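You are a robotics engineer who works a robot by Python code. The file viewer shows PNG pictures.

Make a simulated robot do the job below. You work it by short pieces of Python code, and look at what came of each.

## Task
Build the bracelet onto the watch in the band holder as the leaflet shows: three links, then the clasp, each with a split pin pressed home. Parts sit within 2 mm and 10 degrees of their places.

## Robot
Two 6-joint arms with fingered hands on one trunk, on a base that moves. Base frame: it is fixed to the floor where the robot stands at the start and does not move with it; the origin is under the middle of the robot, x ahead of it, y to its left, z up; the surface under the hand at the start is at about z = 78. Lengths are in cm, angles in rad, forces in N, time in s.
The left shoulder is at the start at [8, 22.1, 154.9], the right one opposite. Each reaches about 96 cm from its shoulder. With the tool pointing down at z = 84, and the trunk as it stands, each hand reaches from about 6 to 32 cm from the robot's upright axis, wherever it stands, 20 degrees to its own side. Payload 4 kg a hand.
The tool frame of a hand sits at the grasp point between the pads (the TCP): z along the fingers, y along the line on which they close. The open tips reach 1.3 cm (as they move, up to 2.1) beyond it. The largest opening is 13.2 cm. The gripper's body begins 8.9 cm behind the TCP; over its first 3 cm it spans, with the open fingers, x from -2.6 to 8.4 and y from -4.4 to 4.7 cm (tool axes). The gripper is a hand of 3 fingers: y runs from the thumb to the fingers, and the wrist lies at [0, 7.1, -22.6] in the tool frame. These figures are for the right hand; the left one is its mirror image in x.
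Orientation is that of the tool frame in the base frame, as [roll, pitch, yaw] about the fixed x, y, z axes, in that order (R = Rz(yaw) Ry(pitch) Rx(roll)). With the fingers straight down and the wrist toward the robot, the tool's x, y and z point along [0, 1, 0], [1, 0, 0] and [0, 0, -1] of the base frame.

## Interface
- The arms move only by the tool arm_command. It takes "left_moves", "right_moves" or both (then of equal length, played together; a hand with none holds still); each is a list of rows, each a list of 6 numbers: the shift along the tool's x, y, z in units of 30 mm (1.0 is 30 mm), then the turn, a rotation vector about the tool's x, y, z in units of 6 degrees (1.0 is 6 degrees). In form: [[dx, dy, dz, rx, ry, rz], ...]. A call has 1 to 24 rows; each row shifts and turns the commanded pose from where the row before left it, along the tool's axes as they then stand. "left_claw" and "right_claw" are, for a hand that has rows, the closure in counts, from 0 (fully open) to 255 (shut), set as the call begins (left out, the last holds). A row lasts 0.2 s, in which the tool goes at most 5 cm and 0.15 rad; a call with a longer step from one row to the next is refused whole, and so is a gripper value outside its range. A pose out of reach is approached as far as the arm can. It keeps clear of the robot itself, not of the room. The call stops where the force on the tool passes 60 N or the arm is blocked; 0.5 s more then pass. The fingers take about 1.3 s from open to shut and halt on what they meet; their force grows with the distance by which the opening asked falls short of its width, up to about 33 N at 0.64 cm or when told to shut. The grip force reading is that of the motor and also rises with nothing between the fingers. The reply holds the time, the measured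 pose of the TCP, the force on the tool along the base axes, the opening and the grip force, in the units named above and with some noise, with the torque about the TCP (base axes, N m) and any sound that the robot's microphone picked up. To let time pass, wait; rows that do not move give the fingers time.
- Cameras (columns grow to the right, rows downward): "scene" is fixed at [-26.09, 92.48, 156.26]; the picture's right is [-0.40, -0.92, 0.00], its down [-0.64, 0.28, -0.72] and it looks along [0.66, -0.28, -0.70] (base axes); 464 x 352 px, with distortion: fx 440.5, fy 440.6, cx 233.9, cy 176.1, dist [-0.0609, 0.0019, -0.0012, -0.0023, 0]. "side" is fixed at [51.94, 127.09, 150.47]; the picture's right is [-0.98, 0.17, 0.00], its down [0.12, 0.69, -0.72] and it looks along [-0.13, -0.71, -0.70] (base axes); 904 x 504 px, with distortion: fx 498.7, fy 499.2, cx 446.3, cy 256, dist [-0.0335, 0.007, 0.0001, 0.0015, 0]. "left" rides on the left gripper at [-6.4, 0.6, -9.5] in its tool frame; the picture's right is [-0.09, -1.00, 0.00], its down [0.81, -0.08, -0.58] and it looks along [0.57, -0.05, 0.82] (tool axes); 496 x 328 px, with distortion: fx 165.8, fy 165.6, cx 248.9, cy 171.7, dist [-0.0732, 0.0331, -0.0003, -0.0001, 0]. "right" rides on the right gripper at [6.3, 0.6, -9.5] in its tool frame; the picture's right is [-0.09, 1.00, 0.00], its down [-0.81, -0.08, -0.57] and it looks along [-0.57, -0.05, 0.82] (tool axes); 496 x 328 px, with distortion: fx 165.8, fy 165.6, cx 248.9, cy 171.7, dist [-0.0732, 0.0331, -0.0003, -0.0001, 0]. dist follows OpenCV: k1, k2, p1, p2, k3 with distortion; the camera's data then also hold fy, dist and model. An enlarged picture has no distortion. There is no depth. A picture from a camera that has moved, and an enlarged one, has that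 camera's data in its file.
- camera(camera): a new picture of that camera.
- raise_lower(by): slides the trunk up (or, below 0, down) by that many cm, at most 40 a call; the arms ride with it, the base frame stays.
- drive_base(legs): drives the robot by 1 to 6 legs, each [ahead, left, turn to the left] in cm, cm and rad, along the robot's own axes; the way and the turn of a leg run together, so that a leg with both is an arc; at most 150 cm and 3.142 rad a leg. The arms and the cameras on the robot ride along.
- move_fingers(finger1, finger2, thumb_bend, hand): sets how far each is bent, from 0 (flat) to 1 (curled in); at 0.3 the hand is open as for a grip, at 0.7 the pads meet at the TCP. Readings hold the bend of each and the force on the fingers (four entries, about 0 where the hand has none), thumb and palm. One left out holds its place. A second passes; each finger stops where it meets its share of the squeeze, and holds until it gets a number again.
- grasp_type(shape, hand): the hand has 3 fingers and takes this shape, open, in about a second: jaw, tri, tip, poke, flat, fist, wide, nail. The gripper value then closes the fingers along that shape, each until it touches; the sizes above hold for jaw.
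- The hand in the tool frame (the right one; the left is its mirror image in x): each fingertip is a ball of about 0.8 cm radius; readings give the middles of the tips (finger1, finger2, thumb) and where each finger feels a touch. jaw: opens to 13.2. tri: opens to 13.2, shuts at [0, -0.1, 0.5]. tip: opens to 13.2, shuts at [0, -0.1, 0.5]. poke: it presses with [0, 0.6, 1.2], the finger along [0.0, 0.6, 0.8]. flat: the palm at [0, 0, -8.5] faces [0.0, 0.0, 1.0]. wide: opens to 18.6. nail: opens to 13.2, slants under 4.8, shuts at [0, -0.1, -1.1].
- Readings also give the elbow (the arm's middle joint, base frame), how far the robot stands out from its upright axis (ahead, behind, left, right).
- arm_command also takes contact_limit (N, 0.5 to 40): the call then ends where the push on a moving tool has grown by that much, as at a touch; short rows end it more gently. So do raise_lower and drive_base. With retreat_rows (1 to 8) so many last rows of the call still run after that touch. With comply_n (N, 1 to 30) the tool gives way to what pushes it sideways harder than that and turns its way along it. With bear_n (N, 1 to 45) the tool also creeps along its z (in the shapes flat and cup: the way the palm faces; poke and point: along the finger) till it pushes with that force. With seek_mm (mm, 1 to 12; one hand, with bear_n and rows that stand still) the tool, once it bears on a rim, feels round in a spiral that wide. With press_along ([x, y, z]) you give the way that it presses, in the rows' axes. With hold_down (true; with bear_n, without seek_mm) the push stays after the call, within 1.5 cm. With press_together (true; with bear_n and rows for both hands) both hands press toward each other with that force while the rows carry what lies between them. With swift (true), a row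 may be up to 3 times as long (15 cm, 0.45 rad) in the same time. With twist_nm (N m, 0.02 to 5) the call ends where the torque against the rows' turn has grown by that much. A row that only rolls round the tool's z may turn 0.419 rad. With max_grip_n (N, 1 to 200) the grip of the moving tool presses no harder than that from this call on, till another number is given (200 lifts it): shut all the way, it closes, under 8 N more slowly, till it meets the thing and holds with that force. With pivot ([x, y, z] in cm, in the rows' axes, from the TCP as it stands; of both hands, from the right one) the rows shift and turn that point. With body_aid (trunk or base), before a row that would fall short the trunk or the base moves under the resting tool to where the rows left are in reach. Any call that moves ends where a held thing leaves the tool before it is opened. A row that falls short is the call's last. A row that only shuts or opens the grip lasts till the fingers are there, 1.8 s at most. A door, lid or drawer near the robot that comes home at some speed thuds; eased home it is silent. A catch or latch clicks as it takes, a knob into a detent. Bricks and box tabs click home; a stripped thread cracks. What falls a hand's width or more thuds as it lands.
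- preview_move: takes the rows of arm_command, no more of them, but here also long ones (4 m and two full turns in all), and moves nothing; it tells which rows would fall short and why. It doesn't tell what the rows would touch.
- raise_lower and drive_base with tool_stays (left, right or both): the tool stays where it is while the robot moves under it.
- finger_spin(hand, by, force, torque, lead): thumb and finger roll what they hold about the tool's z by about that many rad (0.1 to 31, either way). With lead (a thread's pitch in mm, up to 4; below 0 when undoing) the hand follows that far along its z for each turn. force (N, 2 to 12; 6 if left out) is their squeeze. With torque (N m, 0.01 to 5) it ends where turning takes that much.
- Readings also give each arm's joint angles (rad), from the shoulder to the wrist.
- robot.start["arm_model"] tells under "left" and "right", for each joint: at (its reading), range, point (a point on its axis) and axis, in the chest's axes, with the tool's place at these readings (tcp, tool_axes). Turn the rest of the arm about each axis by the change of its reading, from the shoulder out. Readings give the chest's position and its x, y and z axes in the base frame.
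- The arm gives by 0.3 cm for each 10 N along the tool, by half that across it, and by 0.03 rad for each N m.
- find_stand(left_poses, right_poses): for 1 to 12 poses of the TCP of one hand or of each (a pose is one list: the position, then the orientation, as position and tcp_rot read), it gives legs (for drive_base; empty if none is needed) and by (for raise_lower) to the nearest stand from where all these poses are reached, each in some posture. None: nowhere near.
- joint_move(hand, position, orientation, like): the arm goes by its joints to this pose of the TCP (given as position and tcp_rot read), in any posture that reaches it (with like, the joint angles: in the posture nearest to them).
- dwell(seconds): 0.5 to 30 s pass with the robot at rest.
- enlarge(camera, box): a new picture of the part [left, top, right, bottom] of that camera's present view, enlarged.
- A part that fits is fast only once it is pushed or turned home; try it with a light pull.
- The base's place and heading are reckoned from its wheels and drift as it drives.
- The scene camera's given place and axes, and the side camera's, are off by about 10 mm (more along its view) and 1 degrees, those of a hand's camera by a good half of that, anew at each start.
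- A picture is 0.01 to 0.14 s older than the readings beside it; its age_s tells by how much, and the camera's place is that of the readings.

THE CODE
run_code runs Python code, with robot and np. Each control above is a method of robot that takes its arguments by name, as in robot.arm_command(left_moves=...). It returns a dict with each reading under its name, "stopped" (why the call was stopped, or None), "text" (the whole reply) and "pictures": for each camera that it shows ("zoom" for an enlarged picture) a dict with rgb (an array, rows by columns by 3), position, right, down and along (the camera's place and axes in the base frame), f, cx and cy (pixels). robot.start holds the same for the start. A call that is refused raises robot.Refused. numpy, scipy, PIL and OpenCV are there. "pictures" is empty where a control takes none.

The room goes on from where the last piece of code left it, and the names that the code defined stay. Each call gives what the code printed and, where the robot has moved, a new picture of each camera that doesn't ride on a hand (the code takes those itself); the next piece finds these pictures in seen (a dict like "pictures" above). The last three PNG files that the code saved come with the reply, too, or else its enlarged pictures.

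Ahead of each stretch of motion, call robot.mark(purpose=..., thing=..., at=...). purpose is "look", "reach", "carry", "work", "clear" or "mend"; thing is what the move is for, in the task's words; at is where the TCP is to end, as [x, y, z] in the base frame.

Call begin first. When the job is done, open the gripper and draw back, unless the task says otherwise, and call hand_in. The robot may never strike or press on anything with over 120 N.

Request:
begin()

```text
The code runs in /workdir/runs/start0.
clock: 0.0
left_position: [25.49, 74.1, 101.59]
left_tcp_rot: [-3.141, 0.002, 1.57]
left_ft_force: [0.5, -0.3, 0.4]
left_wrist_torque: [0.01, -0.01, 0.0]
left_width: 13.2
left_grip_force: 0.1
left_shape: jaw
left_bend: [0.3, 0.3, 0.3]
left_finger forces: [0.0, 0.0, 0.0, 0.1, 0.0, 0.0]
left_fingertips: [[-1.19, 7.43, 0.48], [1.23, 7.42, 0.47], [0.02, -7.51, 0.39]]
left_joint angles: [1.134, 0.545, 0.0, 1.122, -0.668, -1.922, -1.29]
left_elbow: [17.66, 42.5, 124.7]
right_position: [57.83, 7.05, 100.47]
right_tcp_rot: [-3.141, 0.001, 1.571]
right_ft_force: [-0.1, -0.4, -0.2]
right_wrist_torque: [0.0, 0.04, -0.02]
right_width: 13.19
right_grip_force: 0.0
right_shape: jaw
right_bend: [0.3, 0.3, 0.3]
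right_finger forces: [0.0, 0.0, 0.1, 0.1, 0.0, 0.0]
right_fingertips: [[1.16, 7.44, 0.49], [-1.25, 7.36, 0.45], [-0.02, -7.55, 0.38]]
right_joint angles: [-0.473, 0.838, 0.0, 0.565, 0.332, -2.021, 0.522]
right_elbow: [35.03, -8.26, 132.54]
trunk travel left (down, up): [-80.1, 3.9]
robot x, y, heading: [0.21, 0.05, -0.0]
stands out: [71.4, 29.0, 78.9, 31.4]
chest position: [0.39, 0.35, 154.96]
chest axes: [[1.0, 0.0, -0.0026], [0.0, 1.0, -0.0022], [0.0026, 0.0022, 1.0]]
at 0 s; pictures: scene, side
```

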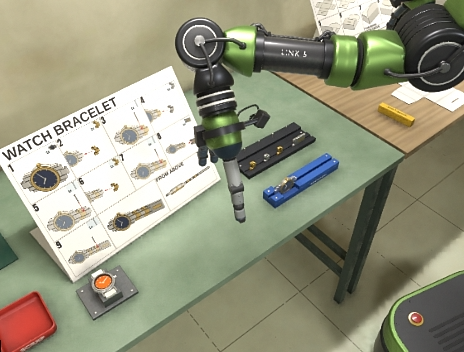

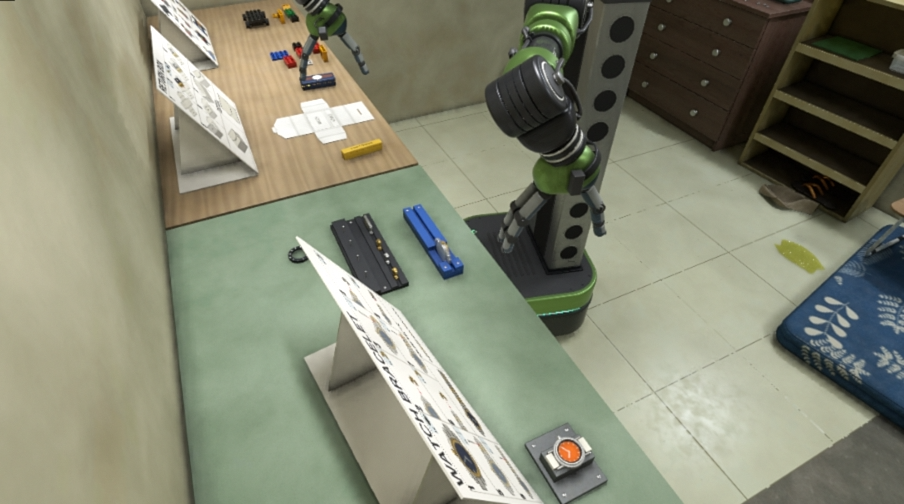

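```python
from PIL import Image
import cv2, os
def save(p, name, scale=1):
    im = Image.fromarray(p['rgb'] if isinstance(p, dict) else p)
    if scale!=1: im = im.resize((int(im.width*scale), int(im.height*scale)), Image.LANCZOS)
    im.save(name)
print(robot.start.keys())
print({k:v for k,v in robot.start['pictures']['scene'].items() if k!='rgb'})
r = robot.enlarge(camera='scene', box=[0,60,230,290])
print(r['text']); z=r['pictures']['zoom']; print(z['rgb'].shape, {k:v for k,v in z.items() if k!='rgb'})
save(z,'a.png')
r = robot.enlarge(camera='scene', box=[235,115,345,215])
save(r['pictures']['zoom'],'b.png')
r = robot.enlarge(camera='side', box=[320,190,480,310])
save(r['pictures']['zoom'],'c.png')
```

```text
dict_keys(['stopped', 'text', 'clock', 'left_position', 'left_tcp_rot', 'left_ft_force', 'left_wrist_torque', 'left_width', 'left_grip_force', 'left_shape', 'left_bend', 'left_finger forces', 'left_fingertips', 'left_joint angles', 'left_elbow', 'right_position', 'right_tcp_rot', 'right_ft_force', 'right_wrist_torque', 'right_width', 'right_grip_force', 'right_shape', 'right_bend', 'right_finger forces', 'right_fingertips', 'right_joint angles', 'right_elbow', 'trunk travel left (down, up)', 'robot x, y, heading', 'stands out', 'chest position', 'chest axes', 'pictures', 'arm_model'])
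{'position': array([-26.09,  92.48, 156.26]), 'right': array([-0.396 , -0.9182,  0.    ]), 'down': array([-0.6409,  0.2764, -0.7161]), 'along': array([ 0.6576, -0.2836, -0.698 ]), 'f': 440.5, 'cx': 233.9, 'cy': 176.1, 'fy': 440.6, 'dist': array([-0.0609,  0.0019, -0.0012, -0.0023,  0.    ]), 'model': 'radial', 'age_s': 0.041}
1.51 times; it has an f, cx and cy of its own
(354, 464, 3) {'position': array([-26.09,  92.48, 156.26]), 'right': array([-0.396 , -0.9182,  0.    ]), 'down': array([-0.6409,  0.2764, -0.7161]), 'along': array([ 0.6576, -0.2836, -0.698 ]), 'f': 665.8, 'cx': 361.8, 'cy': 178.4, 'age_s': 0.041}
at 0 s; pictures: a.png, b.png, c.png
```

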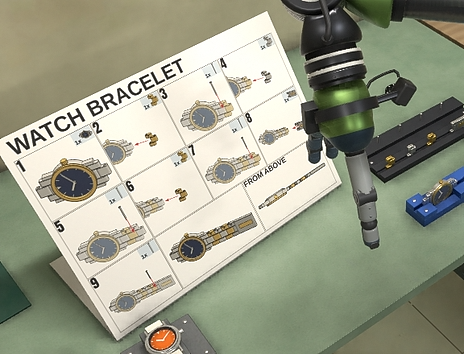

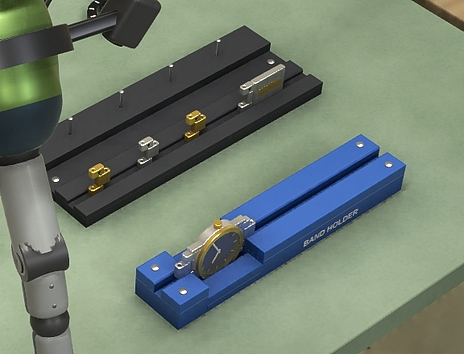

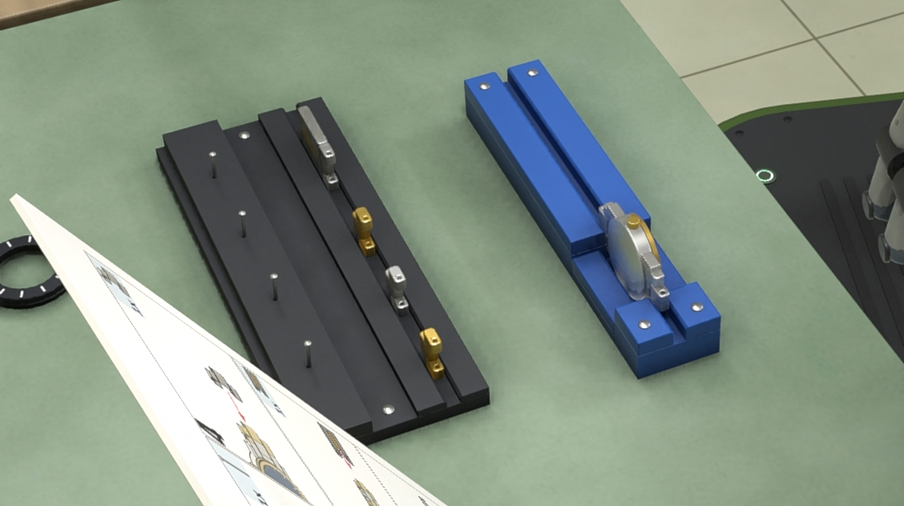

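```python
def zoom(cam, box, name=None, scale=1):
    r = robot.enlarge(camera=cam, box=list(box)); z=r['pictures']['zoom']
    if name: save(z,name,scale)
    return z
zoom('scene',[0,130,105,210],'a.png',2)
zoom('scene',[90,75,195,155],'b.png',2)
zoom('scene',[35,185,140,265],'c.png',2)
```

```text
at 0 s; pictures: a.png, b.png, c.png
```

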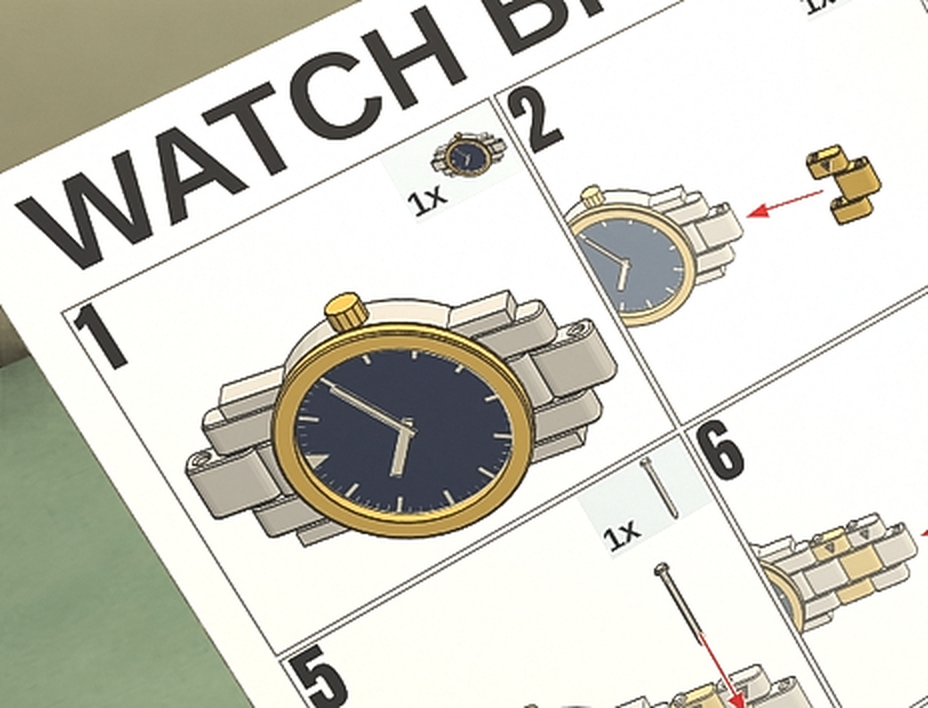

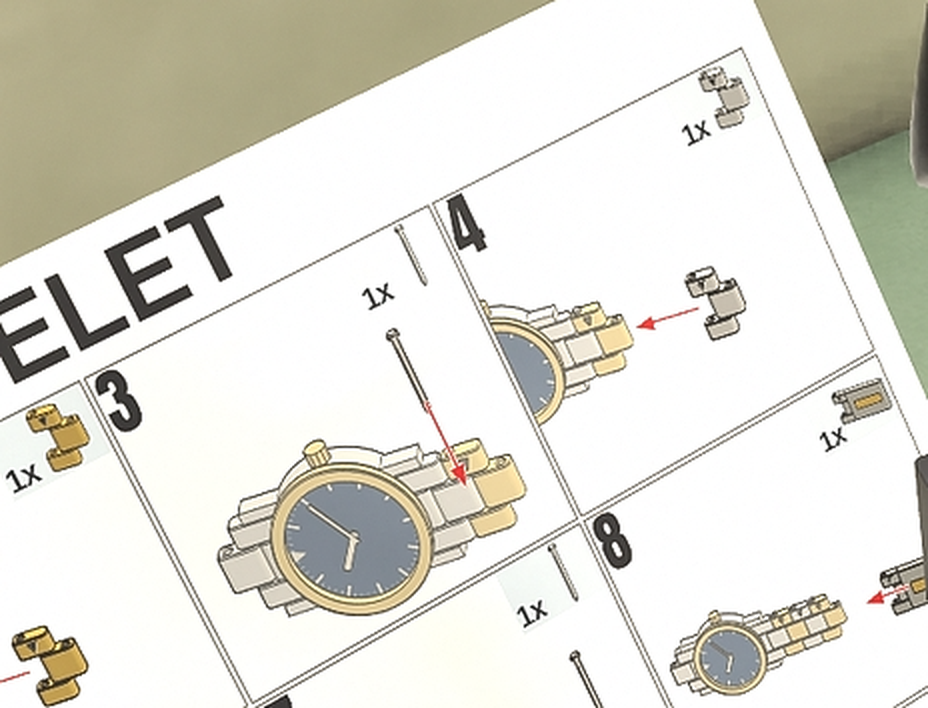

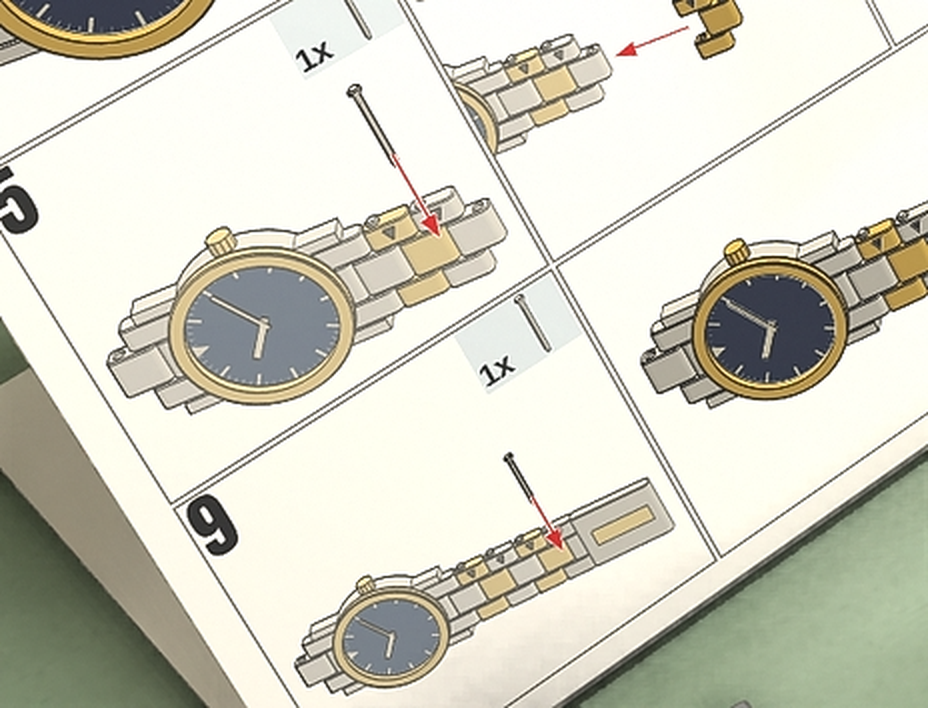

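```python
zoom('scene',[115,125,200,190],'a.png',2)
zoom('scene',[95,180,175,240],'b.png',2)
zoom('scene',[150,150,228,209],'c.png',2)
```

```text
at 0 s; pictures: a.png, b.png, c.png
```

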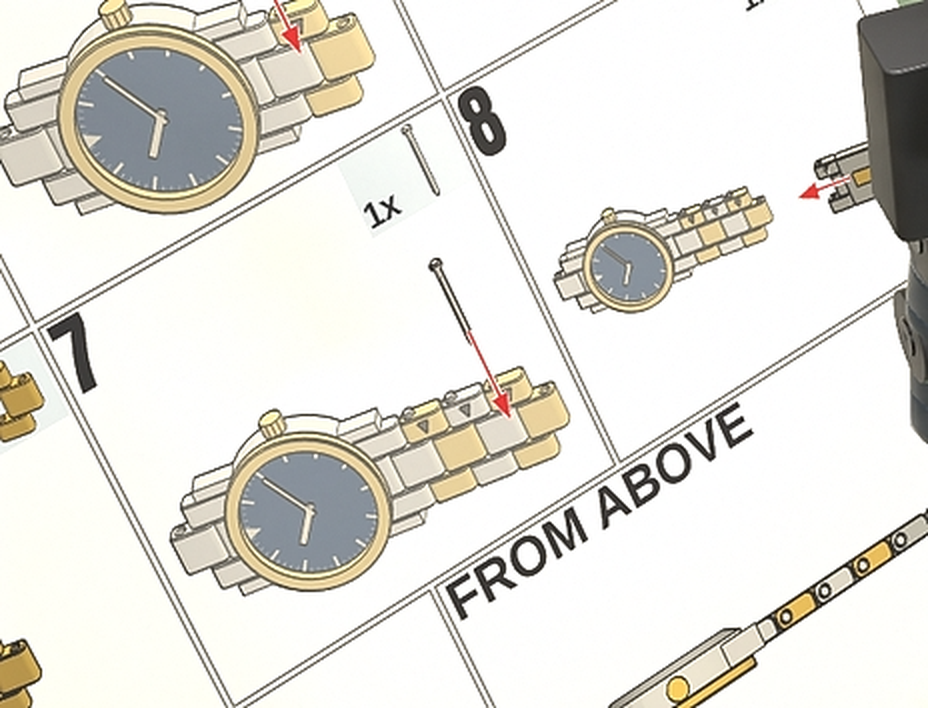

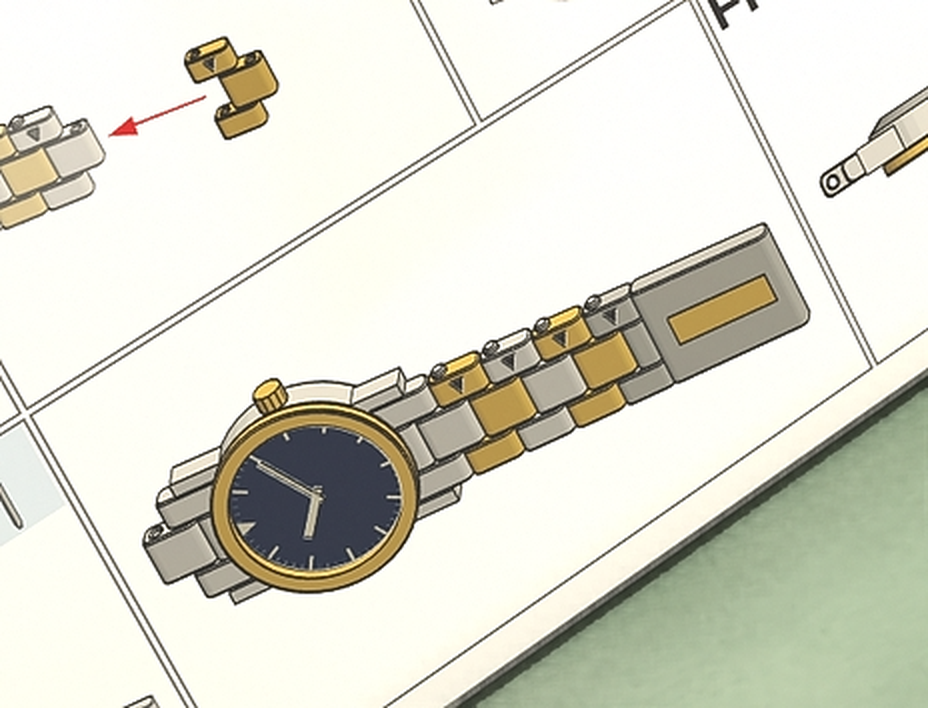

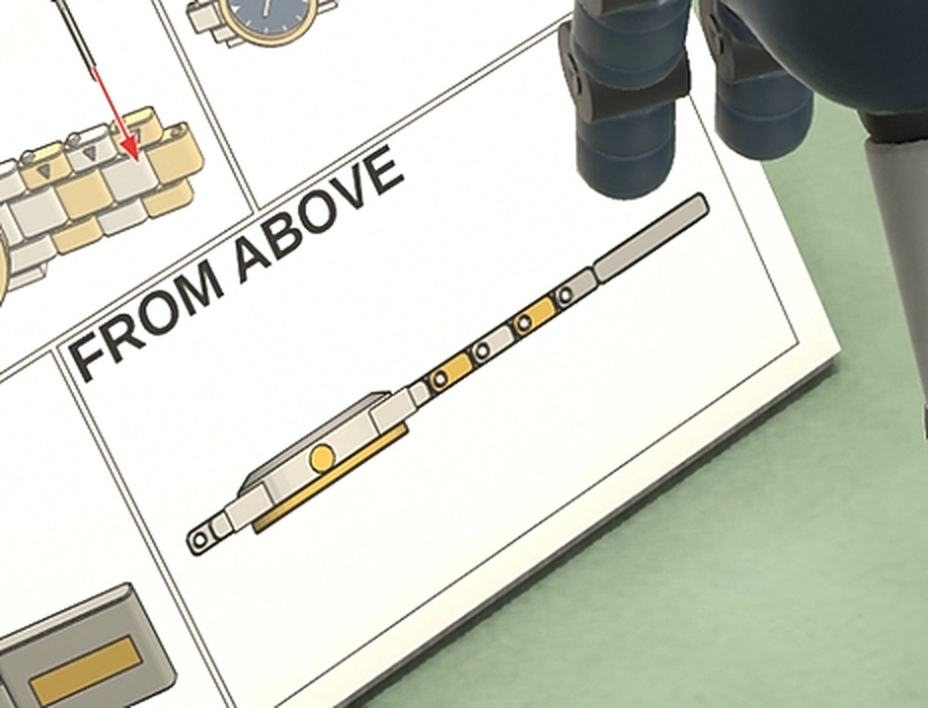

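```python
zoom('scene',[240,120,317,179],'a.png',2)
zoom('scene',[260,150,337,209],'b.png',2)
z=zoom('side',[320,205,470,289],'c.png',1.5); print(z['f'])
```

```text
2995.3
at 0 s; pictures: a.png, b.png, c.png
```

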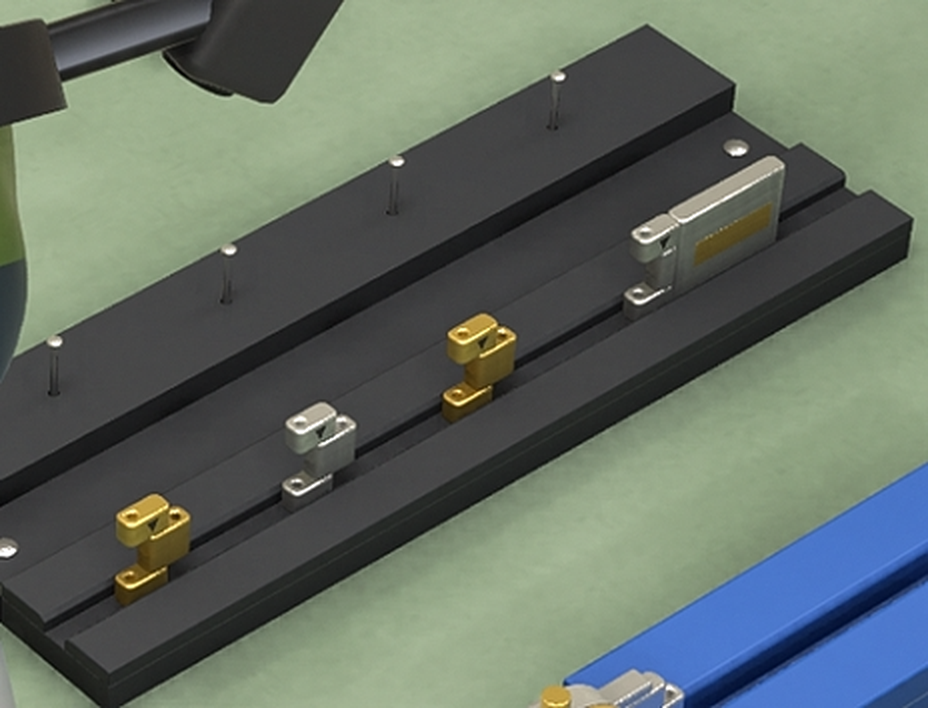

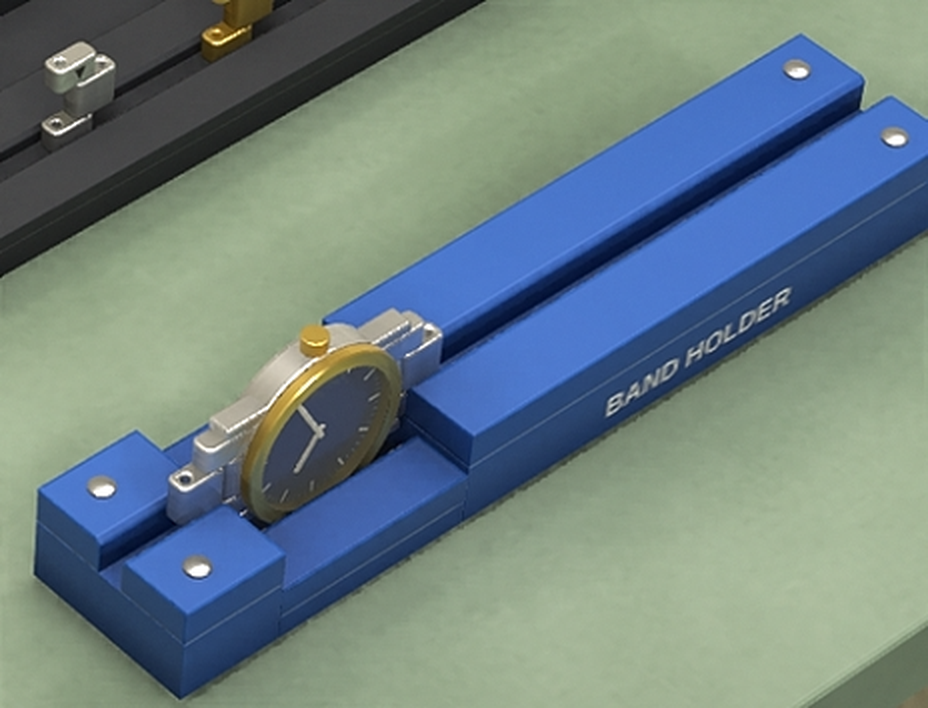

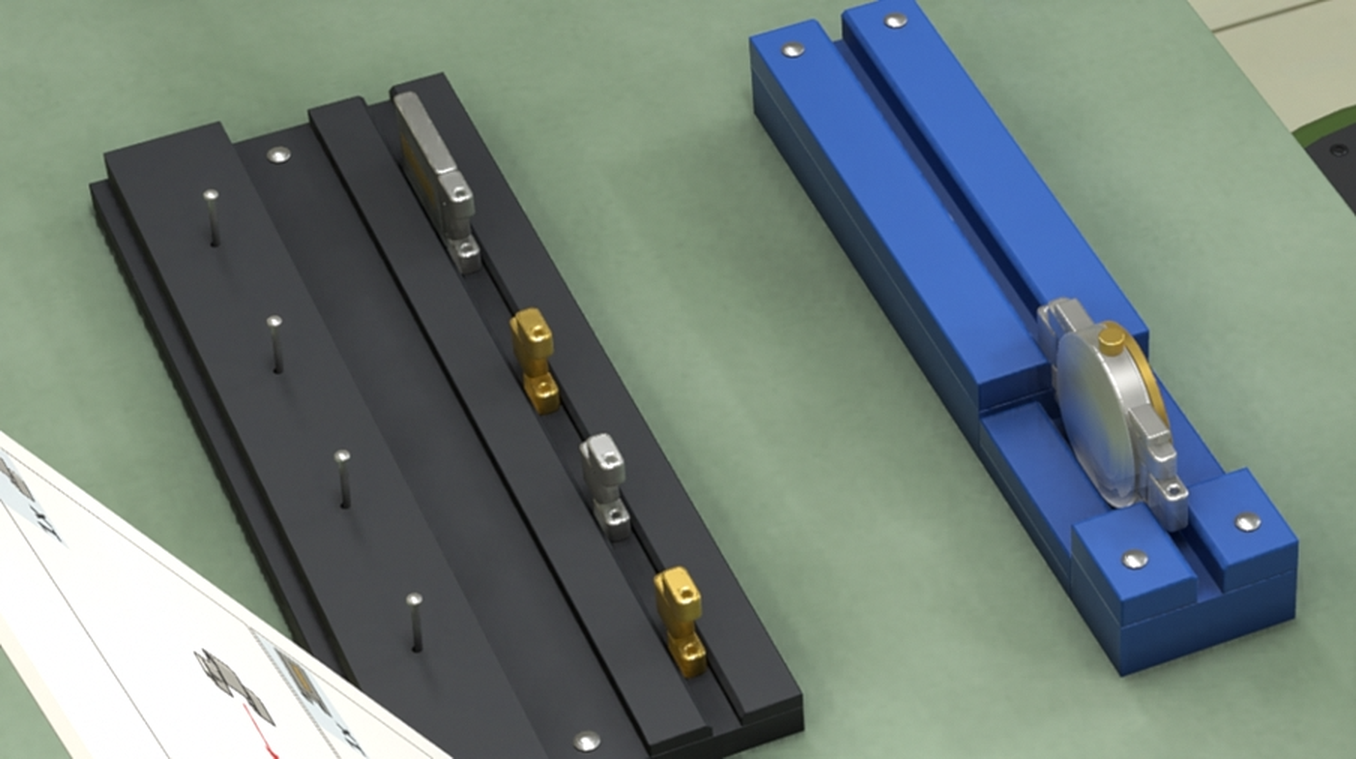

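```python
r=robot.camera(camera='left'); save(r['pictures']['left'],'a.png',2); print({k:v for k,v in r['pictures']['left'].items() if k!='rgb'})
r=robot.camera(camera='right'); save(r['pictures']['right'],'b.png',2)
print(robot.start['arm_model'])
print({k:v for k,v in robot.start['pictures']['side'].items() if k!='rgb'})
```

```text
{'position': array([ 25.97,  67.87, 111.14]), 'right': array([-0.9956, -0.0938,  0.0013]), 'down': array([-0.0762,  0.8156,  0.5735]), 'along': array([-0.055 ,  0.5709, -0.8192]), 'f': 165.8, 'cx': 248.9, 'cy': 171.7, 'fy': 165.6, 'dist': array([-0.0732,  0.0331, -0.0003, -0.0001,  0.    ]), 'model': 'radial', 'age_s': 0.018}
{'left': {'at': [1.13464, 0.54507, 0.0, 1.12312, -0.66776, -1.92143, -1.2891], 'range': [[-1.8675, 1.8675], [-1.15192, 2.16421], [0.0, 0.0], [0.03491, 2.56563], [-2.86234, 2.86234], [-2.00713, 2.00713], [-3.00197, 3.00197]], 'point': [[7.58, 21.71, 10.44], [7.6, 21.74, 0.08], [10.09, 27.04, -9.52], [17.26, 42.36, -29.95], [22.03, 52.58, -32.63], [31.8, 73.55, -30.3], [27.33, 73.57, -35.68]], 'axis': [[-0.0026, -0.0022, 1.0], [0.9064, -0.4225, 0.0014], [0.0, 0.0, 0.0], [0.9064, -0.4225, 0.0014], [-0.4203, -0.9019, -0.1002], [0.7386, -0.2759, -0.6151], [0.6394, -0.0025, 0.7689]], 'slides': [False, False, False, False, False, False, False], 'tcp': [24.83, 73.63, -52.89], 'tool_axes': [[-0.0002, 1.0, 0.0033], [1.0, 0.0001, 0.0044], [0.0044, 0.0033, -1.0]]}, 'right': {'at': [-0.47316, 0.83758, 0.0, 0.56531, 0.33161, -2.02039, 0.52203], 'range': [[-1.8675, 1.8675], [-1.15192, 2.16421], [0.0, 0.0], [0.03491, 2.56563], [-2.86234, 2.86234], [-2.00713, 2.00713], [-3.00197, 3.00197]], 'point': [[7.58, -22.45, 10.34], [7.6, -22.43, -0.02], [15.06, -18.6, -7.52], [34.72, -8.52, -22.19], [43.77, -3.88, -27.73], [64.19, 6.57, -31.55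], [59.72, 6.59, -36.92]], 'axis': [[0.0026, 0.0022, -1.0], [0.4557, -0.8901, -0.0008], [0.0, 0.0, 0.0], [0.4557, -0.8901, -0.0008], [0.878, 0.4497, -0.164], [0.3833, -0.8657, -0.3219], [-0.6398, 0.0025, -0.7685]], 'slides': [False, False, False, False, False, False, False], 'tcp': [57.21, 6.65, -54.13], 'tool_axes': [[-0.0001, 1.0, 0.0034], [1.0, 0.0001, 0.0038], [0.0038, 0.0034, -1.0]]}}
{'position': array([ 51.94, 127.09, 150.47]), 'right': array([-0.9846,  0.1748,  0.    ]), 'down': array([ 0.1216,  0.685 , -0.7183]), 'along': array([-0.1256, -0.7072, -0.6957]), 'f': 498.7, 'cx': 446.3, 'cy': 256.0, 'fy': 499.2, 'dist': array([-0.0335,  0.007 ,  0.0001,  0.0015,  0.    ]), 'model': 'radial', 'age_s': 0.029}
at 0 s; pictures: a.png, b.png
```

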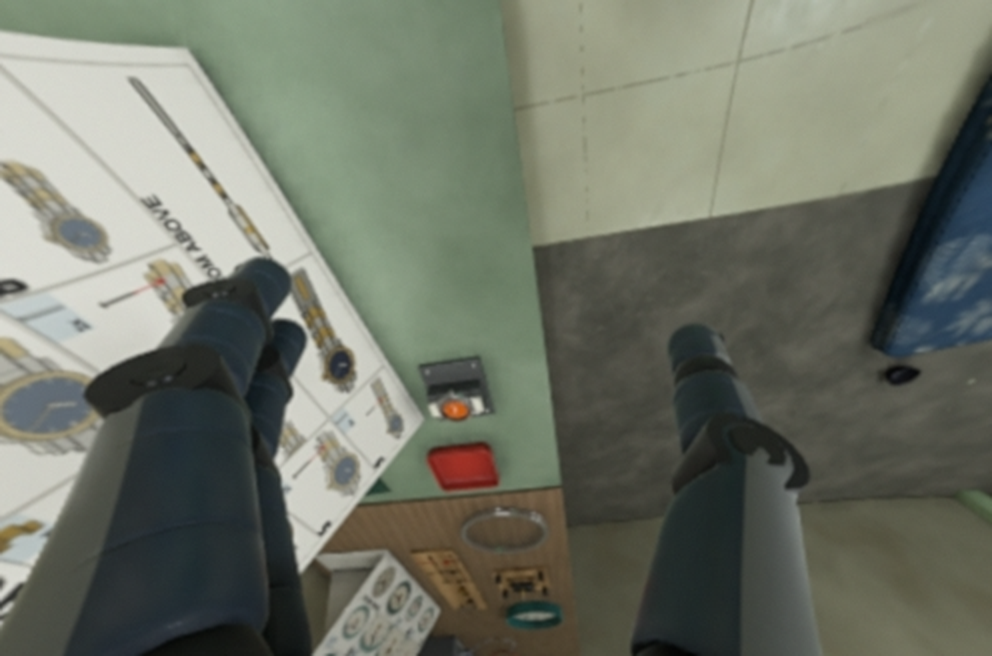

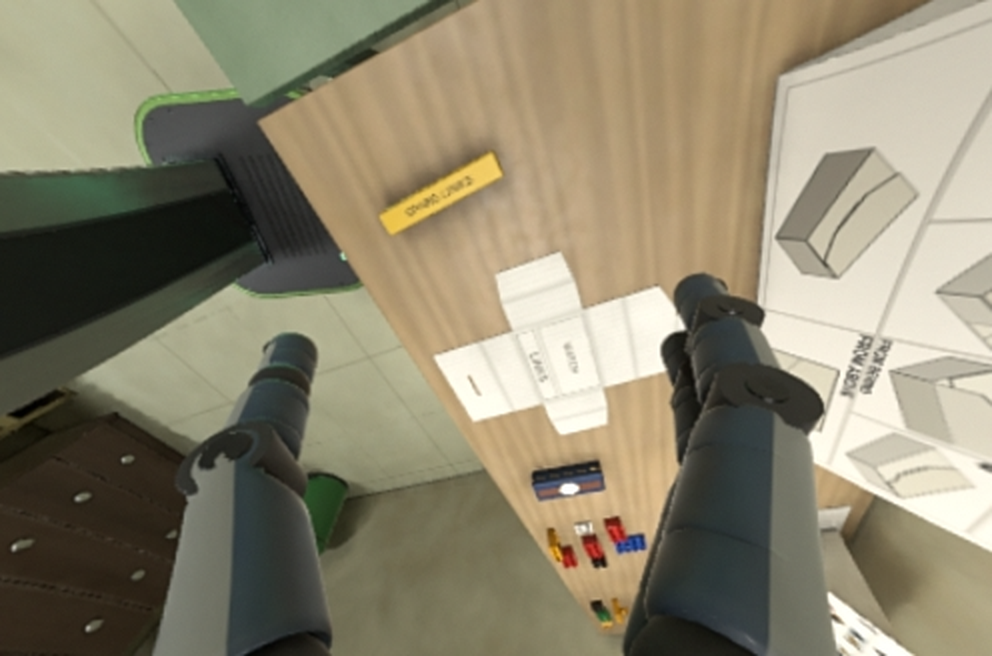

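```python
def ray(p,u,v):
    d = p['along'] + p['right']*(u-p['cx'])/p['f'] + p['down']*(v-p['cy'])/p['f']
    return np.array(p['position'],float), d/np.linalg.norm(d)
def proj(p,X):
    d=np.array(X,float)-p['position']; z=d@p['along']
    return np.array([p['cx']+p['f']*(d@p['right'])/z, p['cy']+p['f']*(d@p['down'])/z])
def tri(rays):
    A=np.zeros((3,3)); b=np.zeros(3)
    for o,d in rays:
        M=np.eye(3)-np.outer(d,d); A+=M; b+=M@o
    X=np.linalg.solve(A,b)
    return X,[float(np.linalg.norm(np.cross(X-o,d))) for o,d in rays]
def onz(p,u,v,z):
    o,d=ray(p,u,v); return o+d*(z-o[2])/d[2]
S1=zoom('scene',[240,120,317,179]); S2=zoom('scene',[260,150,337,209]); D1=zoom('side',[320,205,470,289])
def s(u,v,k=2): return ((u+.5)/k-.5,(v+.5)/k-.5)
pts={
 'pin1':(S1,(54,342),(414,599)),'pin2':(S1,(229,250),(342,456)),'pin3':(S1,(397,161),(274,321)),'pin4':(S1,(558,76),(211,195)),
 'tscrA':(S1,(6,548),(587,741)),'tscrB':(S1,(736,148),(279,154)),
 'L1hole':(S1,(133,514),(686,593)),'L2hole':(S1,(302,422),(610,459)),'L3hole':(S1,(463,333),(538,332)),'Chole':(S1,(646,233),(460,193)),
 'L1low':(S1,(130,578),(689,653)),'L2low':(S1,(297,485),(614,517)),'L3low':(S1,(458,396),(543,390)),'Clow':(S1,(638,295),(466,250)),
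 'hs1':(S2,(101,487),(1134,559)),'hs2':(S2,(197,567),(1247,521)),'hs3':(S2,(796,70),(792,49)),'hs4':(S2,(894,137),(896,20)),
 'crown':(S2,(314,334),(1111,337)),'wholeL':(S2,(184,479),(1174,489)),
 'hcorner_tbl':(S2,(180,698),(1296,617)),
}
P0={}
for k,(S,a,b) in pts.items():
    X,e=tri([ray(S,*s(*a)),ray(D1,*s(*b,1.5))]); P0[k]=X; print(k,X.round(2),np.round(e,2))
```

```text
pin1 [55.93 54.26 77.99] [0.5 0.5]
pin2 [57.32 49.21 77.93] [0.52 0.52]
pin3 [58.71 44.16 77.91] [0.54 0.54]
pin4 [60.08 39.14 77.88] [0.55 0.55]
tscrA [52.49 56.98 75.54] [0.53 0.53]
tscrB [58.56 34.83 75.42] [0.56 0.56]
L1hole [49.89 55.14 78.05] [0.56 0.56]
L2hole [51.18 50.39 77.99] [0.57 0.57]
L3hole [52.48 45.68 77.97] [0.57 0.57]
Chole [53.99 40.13 77.92] [0.59 0.59]
L1low [49.96 55.12 76.08] [0.55 0.55]
L2low [51.24 50.38 76.06] [0.56 0.56]
L3low [52.54 45.63 76.01] [0.57 0.57]
Clow [54.03 40.11 76.01] [0.58 0.58]
hs1 [39.62 55.17 77.36] [0.56 0.56]
hs2 [36.83 54.39 77.35] [0.57 0.57]
hs3 [45.11 35.   77.22] [0.62 0.62]
hs4 [42.29 34.26 77.24] [0.65 0.65]
crown [39.37 50.6  80.18] [0.61 0.61]
wholeL [38.46 53.9  78.19] [0.56 0.56]
hcorner_tbl [35.78 55.14 74.75] [0.59 0.59]
at 0 s; pictures: 016_zoom.png, 017_zoom.png, 018_zoom.png
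```

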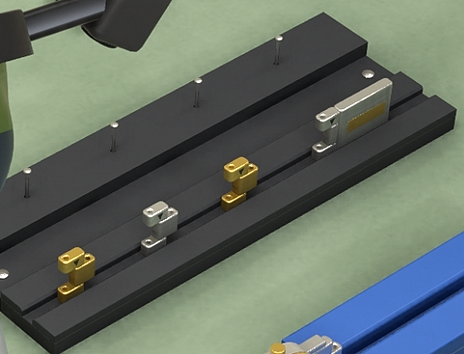

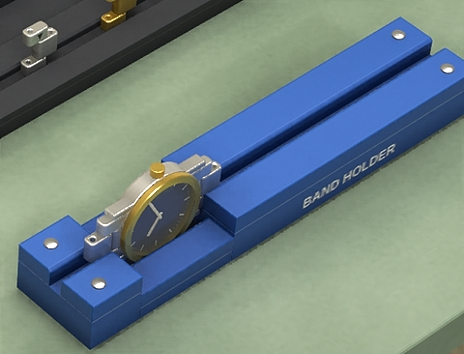

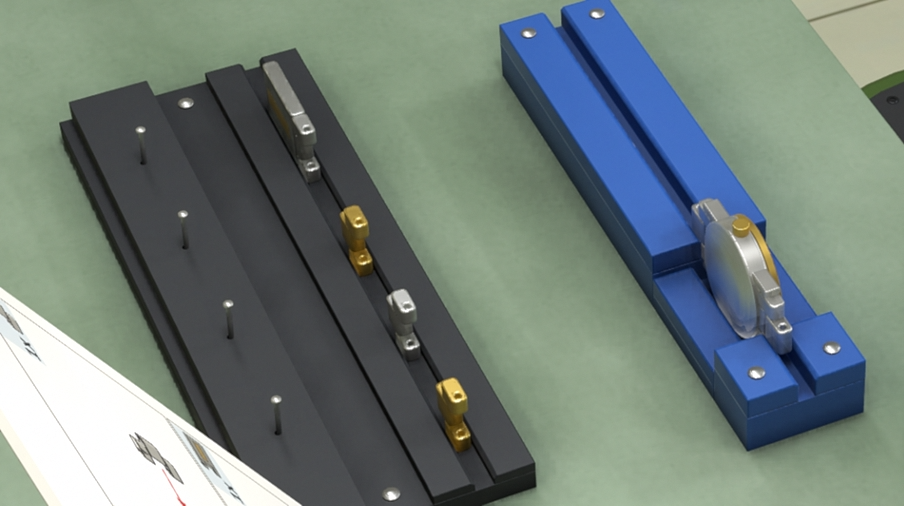

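```python
from scipy.spatial.transform import Rotation as Rot
from scipy.optimize import least_squares
AM=robot.start['arm_model']
def fk(q,hand='left'):
    m=AM[hand]; T=np.eye(4)
    for i in range(7):
        ax=np.array(m['axis'][i]); 
        if np.linalg.norm(ax)<.5: continue
        ax=ax/np.linalg.norm(ax); p=np.array(m['point'][i])
        R=Rot.from_rotvec(ax*(q[i]-m['at'][i])).as_matrix()
        A=np.eye(4); A[:3,:3]=R; A[:3,3]=p-R@p; T=T@A
    return T[:3,:3]@np.array(m['tcp'])+T[:3,3], T[:3,:3]@np.array(m['tool_axes']).T
def Rdown(psi):  # tool y at azimuth psi (deg), z down
    return Rot.from_euler('xyz',[np.pi,0,np.radians(psi+90)]).as_matrix()
def ik(p,R,chest,hand='left',q0=None,hd=0):
    m=AM[hand]; idx=[0,1,3,4,5,6]
    Rh=Rot.from_euler('z',hd,degrees=True).as_matrix()
    pc=Rh.T@(np.array(p)-chest); Rc=Rh.T@R
    def f(x):
        q=np.zeros(7); q[idx]=x; a,B=fk(q,hand)
        return np.r_[a-pc, 30*Rot.from_matrix(B@Rc.T).as_rotvec()]
    x0=np.array(m['at'] if q0 is None else q0)[idx]
    r=least_squares(f,x0,method='lm'); q=np.zeros(7); q[idx]=r.x
    rg=np.array(m['range']); mar=min(min(q[i]-rg[i,0],rg[i,1]-q[i]) for i in idx)
    return q,np.linalg.norm(r.fun),mar
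print(Rdown(0).round(2))
work={'L1':(50,54.6,81),'C':(54.5,38.5,81),'H1':(40.4,46.5,82),'H4':(42,41,82),'p1':(55.9,54.3,81),'p4':(60,39,81)}
for psi,q0 in ((15,[.5,.8,0,.6,-.3,-2,-.4]),(195,[.5,.8,0,1.2,.3,-.9,2.6])):
  for cz in (155,150,145,140,135,130):
    out=[]
    for k,p in work.items():
        q,e,mar=ik(p,Rdown(psi),np.array([.39,.35,cz]),q0=q0)
        out.append(f"{k}:{'X' if e>.1 else round(mar,2)}")
    print(psi,cz,out, q.round(2))
sc=robot.start['pictures']['scene']; sd=robot.start['pictures']['side']
def undist(p,u,v):
    K=np.array([[p['f'],0,p['cx']],[0,p['fy'],p['cy']],[0,0,1]]); x=cv2.undistortPoints(np.array([[[u,v]]],float),K,p['dist'])[0,0]
    return p['cx']+p['f']*x[0],p['cy']+p['f']*x[1]
print('leaflet top right',tri([ray(sc,*undist(sc,172,66)),ray(sd,*undist(sd,297,237))]))
print('table corner',tri([ray(sc,*undist(sc,404,155)),ray(sd,*undist(sd,417,165))]))
print('leaflet bottom right', onz(sc,*undist(sc,221,180),75))
```

```text
[[ 0.  1.  0.]
 [ 1. -0. -0.]
 [ 0.  0. -1.]]
15 155 ['L1:X', 'C:X', 'H1:0.18', 'H4:0.13', 'p1:X', 'p4:X'] [ 0.31  0.75  0.    0.21 -0.03 -1.54 -0.04]
15 150 ['L1:X', 'C:X', 'H1:-0.02', 'H4:-0.06', 'p1:X', 'p4:X'] [ 0.31  0.81  0.    0.21 -0.03 -1.64 -0.04]
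15 145 ['L1:X', 'C:0.01', 'H1:-0.18', 'H4:-0.22', 'p1:X', 'p4:X'] [ 0.31  0.87  0.    0.21 -0.03 -1.75 -0.04]
15 140 ['L1:-0.03', 'C:-0.19', 'H1:-0.32', 'H4:-0.36', 'p1:X', 'p4:0.06'] [ 0.31  0.84  0.    0.41 -0.03 -1.95 -0.05]
15 135 ['L1:-0.21', 'C:-0.34', 'H1:-0.46', 'H4:-0.5', 'p1:0.01', 'p4:-0.19'] [ 0.31  0.73  0.    0.77 -0.04 -2.2  -0.06]
15 130 ['L1:-0.36', 'C:-0.49', 'H1:-0.59', 'H4:-0.64', 'p1:-0.22', 'p4:-0.35'] [ 0.31  0.71  0.    0.95 -0.04 -2.36 -0.06]
195 155 ['L1:0.71', 'C:0.03', 'H1:0.58', 'H4:0.35', 'p1:X', 'p4:-0.0'] [ 0.32  0.42  0.    0.68  0.1  -0.4   3.01]
195 150 ['L1:0.55', 'C:-0.0', 'H1:0.49', 'H4:0.28', 'p1:0.5', 'p4:-0.04'] [ 0.32  0.32  0.    1.    0.07 -0.62  3.04]
195 145 ['L1:0.46', 'C:-0.02', 'H1:0.42', 'H4:0.23', 'p1:0.39', 'p4:-0.06'] [ 0.32  0.27  0.    1.22  0.05 -0.8   3.06]
195 140 ['L1:0.4', 'C:-0.03', 'H1:0.37', 'H4:0.2', 'p1:0.32', 'p4:-0.07'] [ 0.32  0.25  0.    1.39  0.05 -0.95  3.07]
195 135 ['L1:0.34', 'C:-0.04', 'H1:0.32', 'H4:0.16', 'p1:0.28', 'p4:-0.07'] [ 0.32  0.26  0.    1.53  0.04 -1.09  3.08]
195 130 ['L1:0.3', 'C:-0.05', 'H1:0.27', 'H4:0.13', 'p1:0.24', 'p4:-0.08'] [ 0.32  0.28  0.    1.64  0.04 -1.23  3.08]
leaflet top right (array([ 64.14780298,  69.65364369, 102.26500677]), [0.5040137621602835, 0.5040137621602966])
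table corner (array([39.81922189, 11.60596577, 73.71308199]), [0.5435339470907385, 0.5435339470907561])
leaflet bottom right [50.46090712 63.14503008 75.        ]
at 0 s; pictures: none, as the robot has not moved
```

```python
def pose(r,hand='left'):
    return np.array(r[hand+'_position'],float), Rot.from_euler('xyz',r[hand+'_tcp_rot']).as_matrix()
def tips_w(r,hand='left'):
    p,R=pose(r,hand); return np.array(r[hand+'_fingertips'])@R.T+p
r0=robot.start
tl=tips_w(r0); tr=tips_w(r0,'right'); print(tl,tr)
for t in list(tl)+list(tr): print(proj(sc,t).round(0),proj(sd,t).round(0))
def mark(p,pts,scale=2,col=(255,0,0),rad=None):
    im=cv2.resize(p['rgb'],None,fx=scale,fy=scale,interpolation=cv2.INTER_CUBIC).copy()
    for X in pts:
        u=(proj(p,X)+.5)*scale-.5
        if rad: cv2.circle(im,(int(u[0]*16),int(u[1]*16)),int(16*scale*p['f']*rad/((X-p['position'])@p['along'])),col,1,cv2.LINE_AA,4)
        cv2.drawMarker(im,(int(round(u[0])),int(round(u[1]))),col,cv2.MARKER_CROSS,8,1)
    return im
C0a=zoom('scene',[185,135,305,230]); C0b=zoom('side',[480,185,630,269]); C0c=zoom('side',[260,20,410,104])
save(mark(C0a,tl,2,rad=.8),'a.png'); save(mark(C0b,tl,1.5,rad=.8),'b.png'); save(mark(C0c,tr,1.5,rad=.8),'c.png')
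```

```text
[[ 32.91876347  72.90311747 101.10797764]
 [ 32.91069652  75.32313983 101.11314354]
 [ 17.97978788  74.12520945 101.20441167]] [[ 65.26947198   8.21102026  99.97443099]
 [ 65.18998654   5.80104527 100.01688838]
 [ 50.27978042   7.02808671 100.09449479]]
[205. 156.] [508. 230.]
[193. 160.] [512. 240.]
[230. 213.] [605. 223.]
[381.  28.] [302.  71.]
[388.  26.] [303.  67.]
[421.  51.] [366.  64.]
at 0 s; pictures: a.png, b.png, c.png
```

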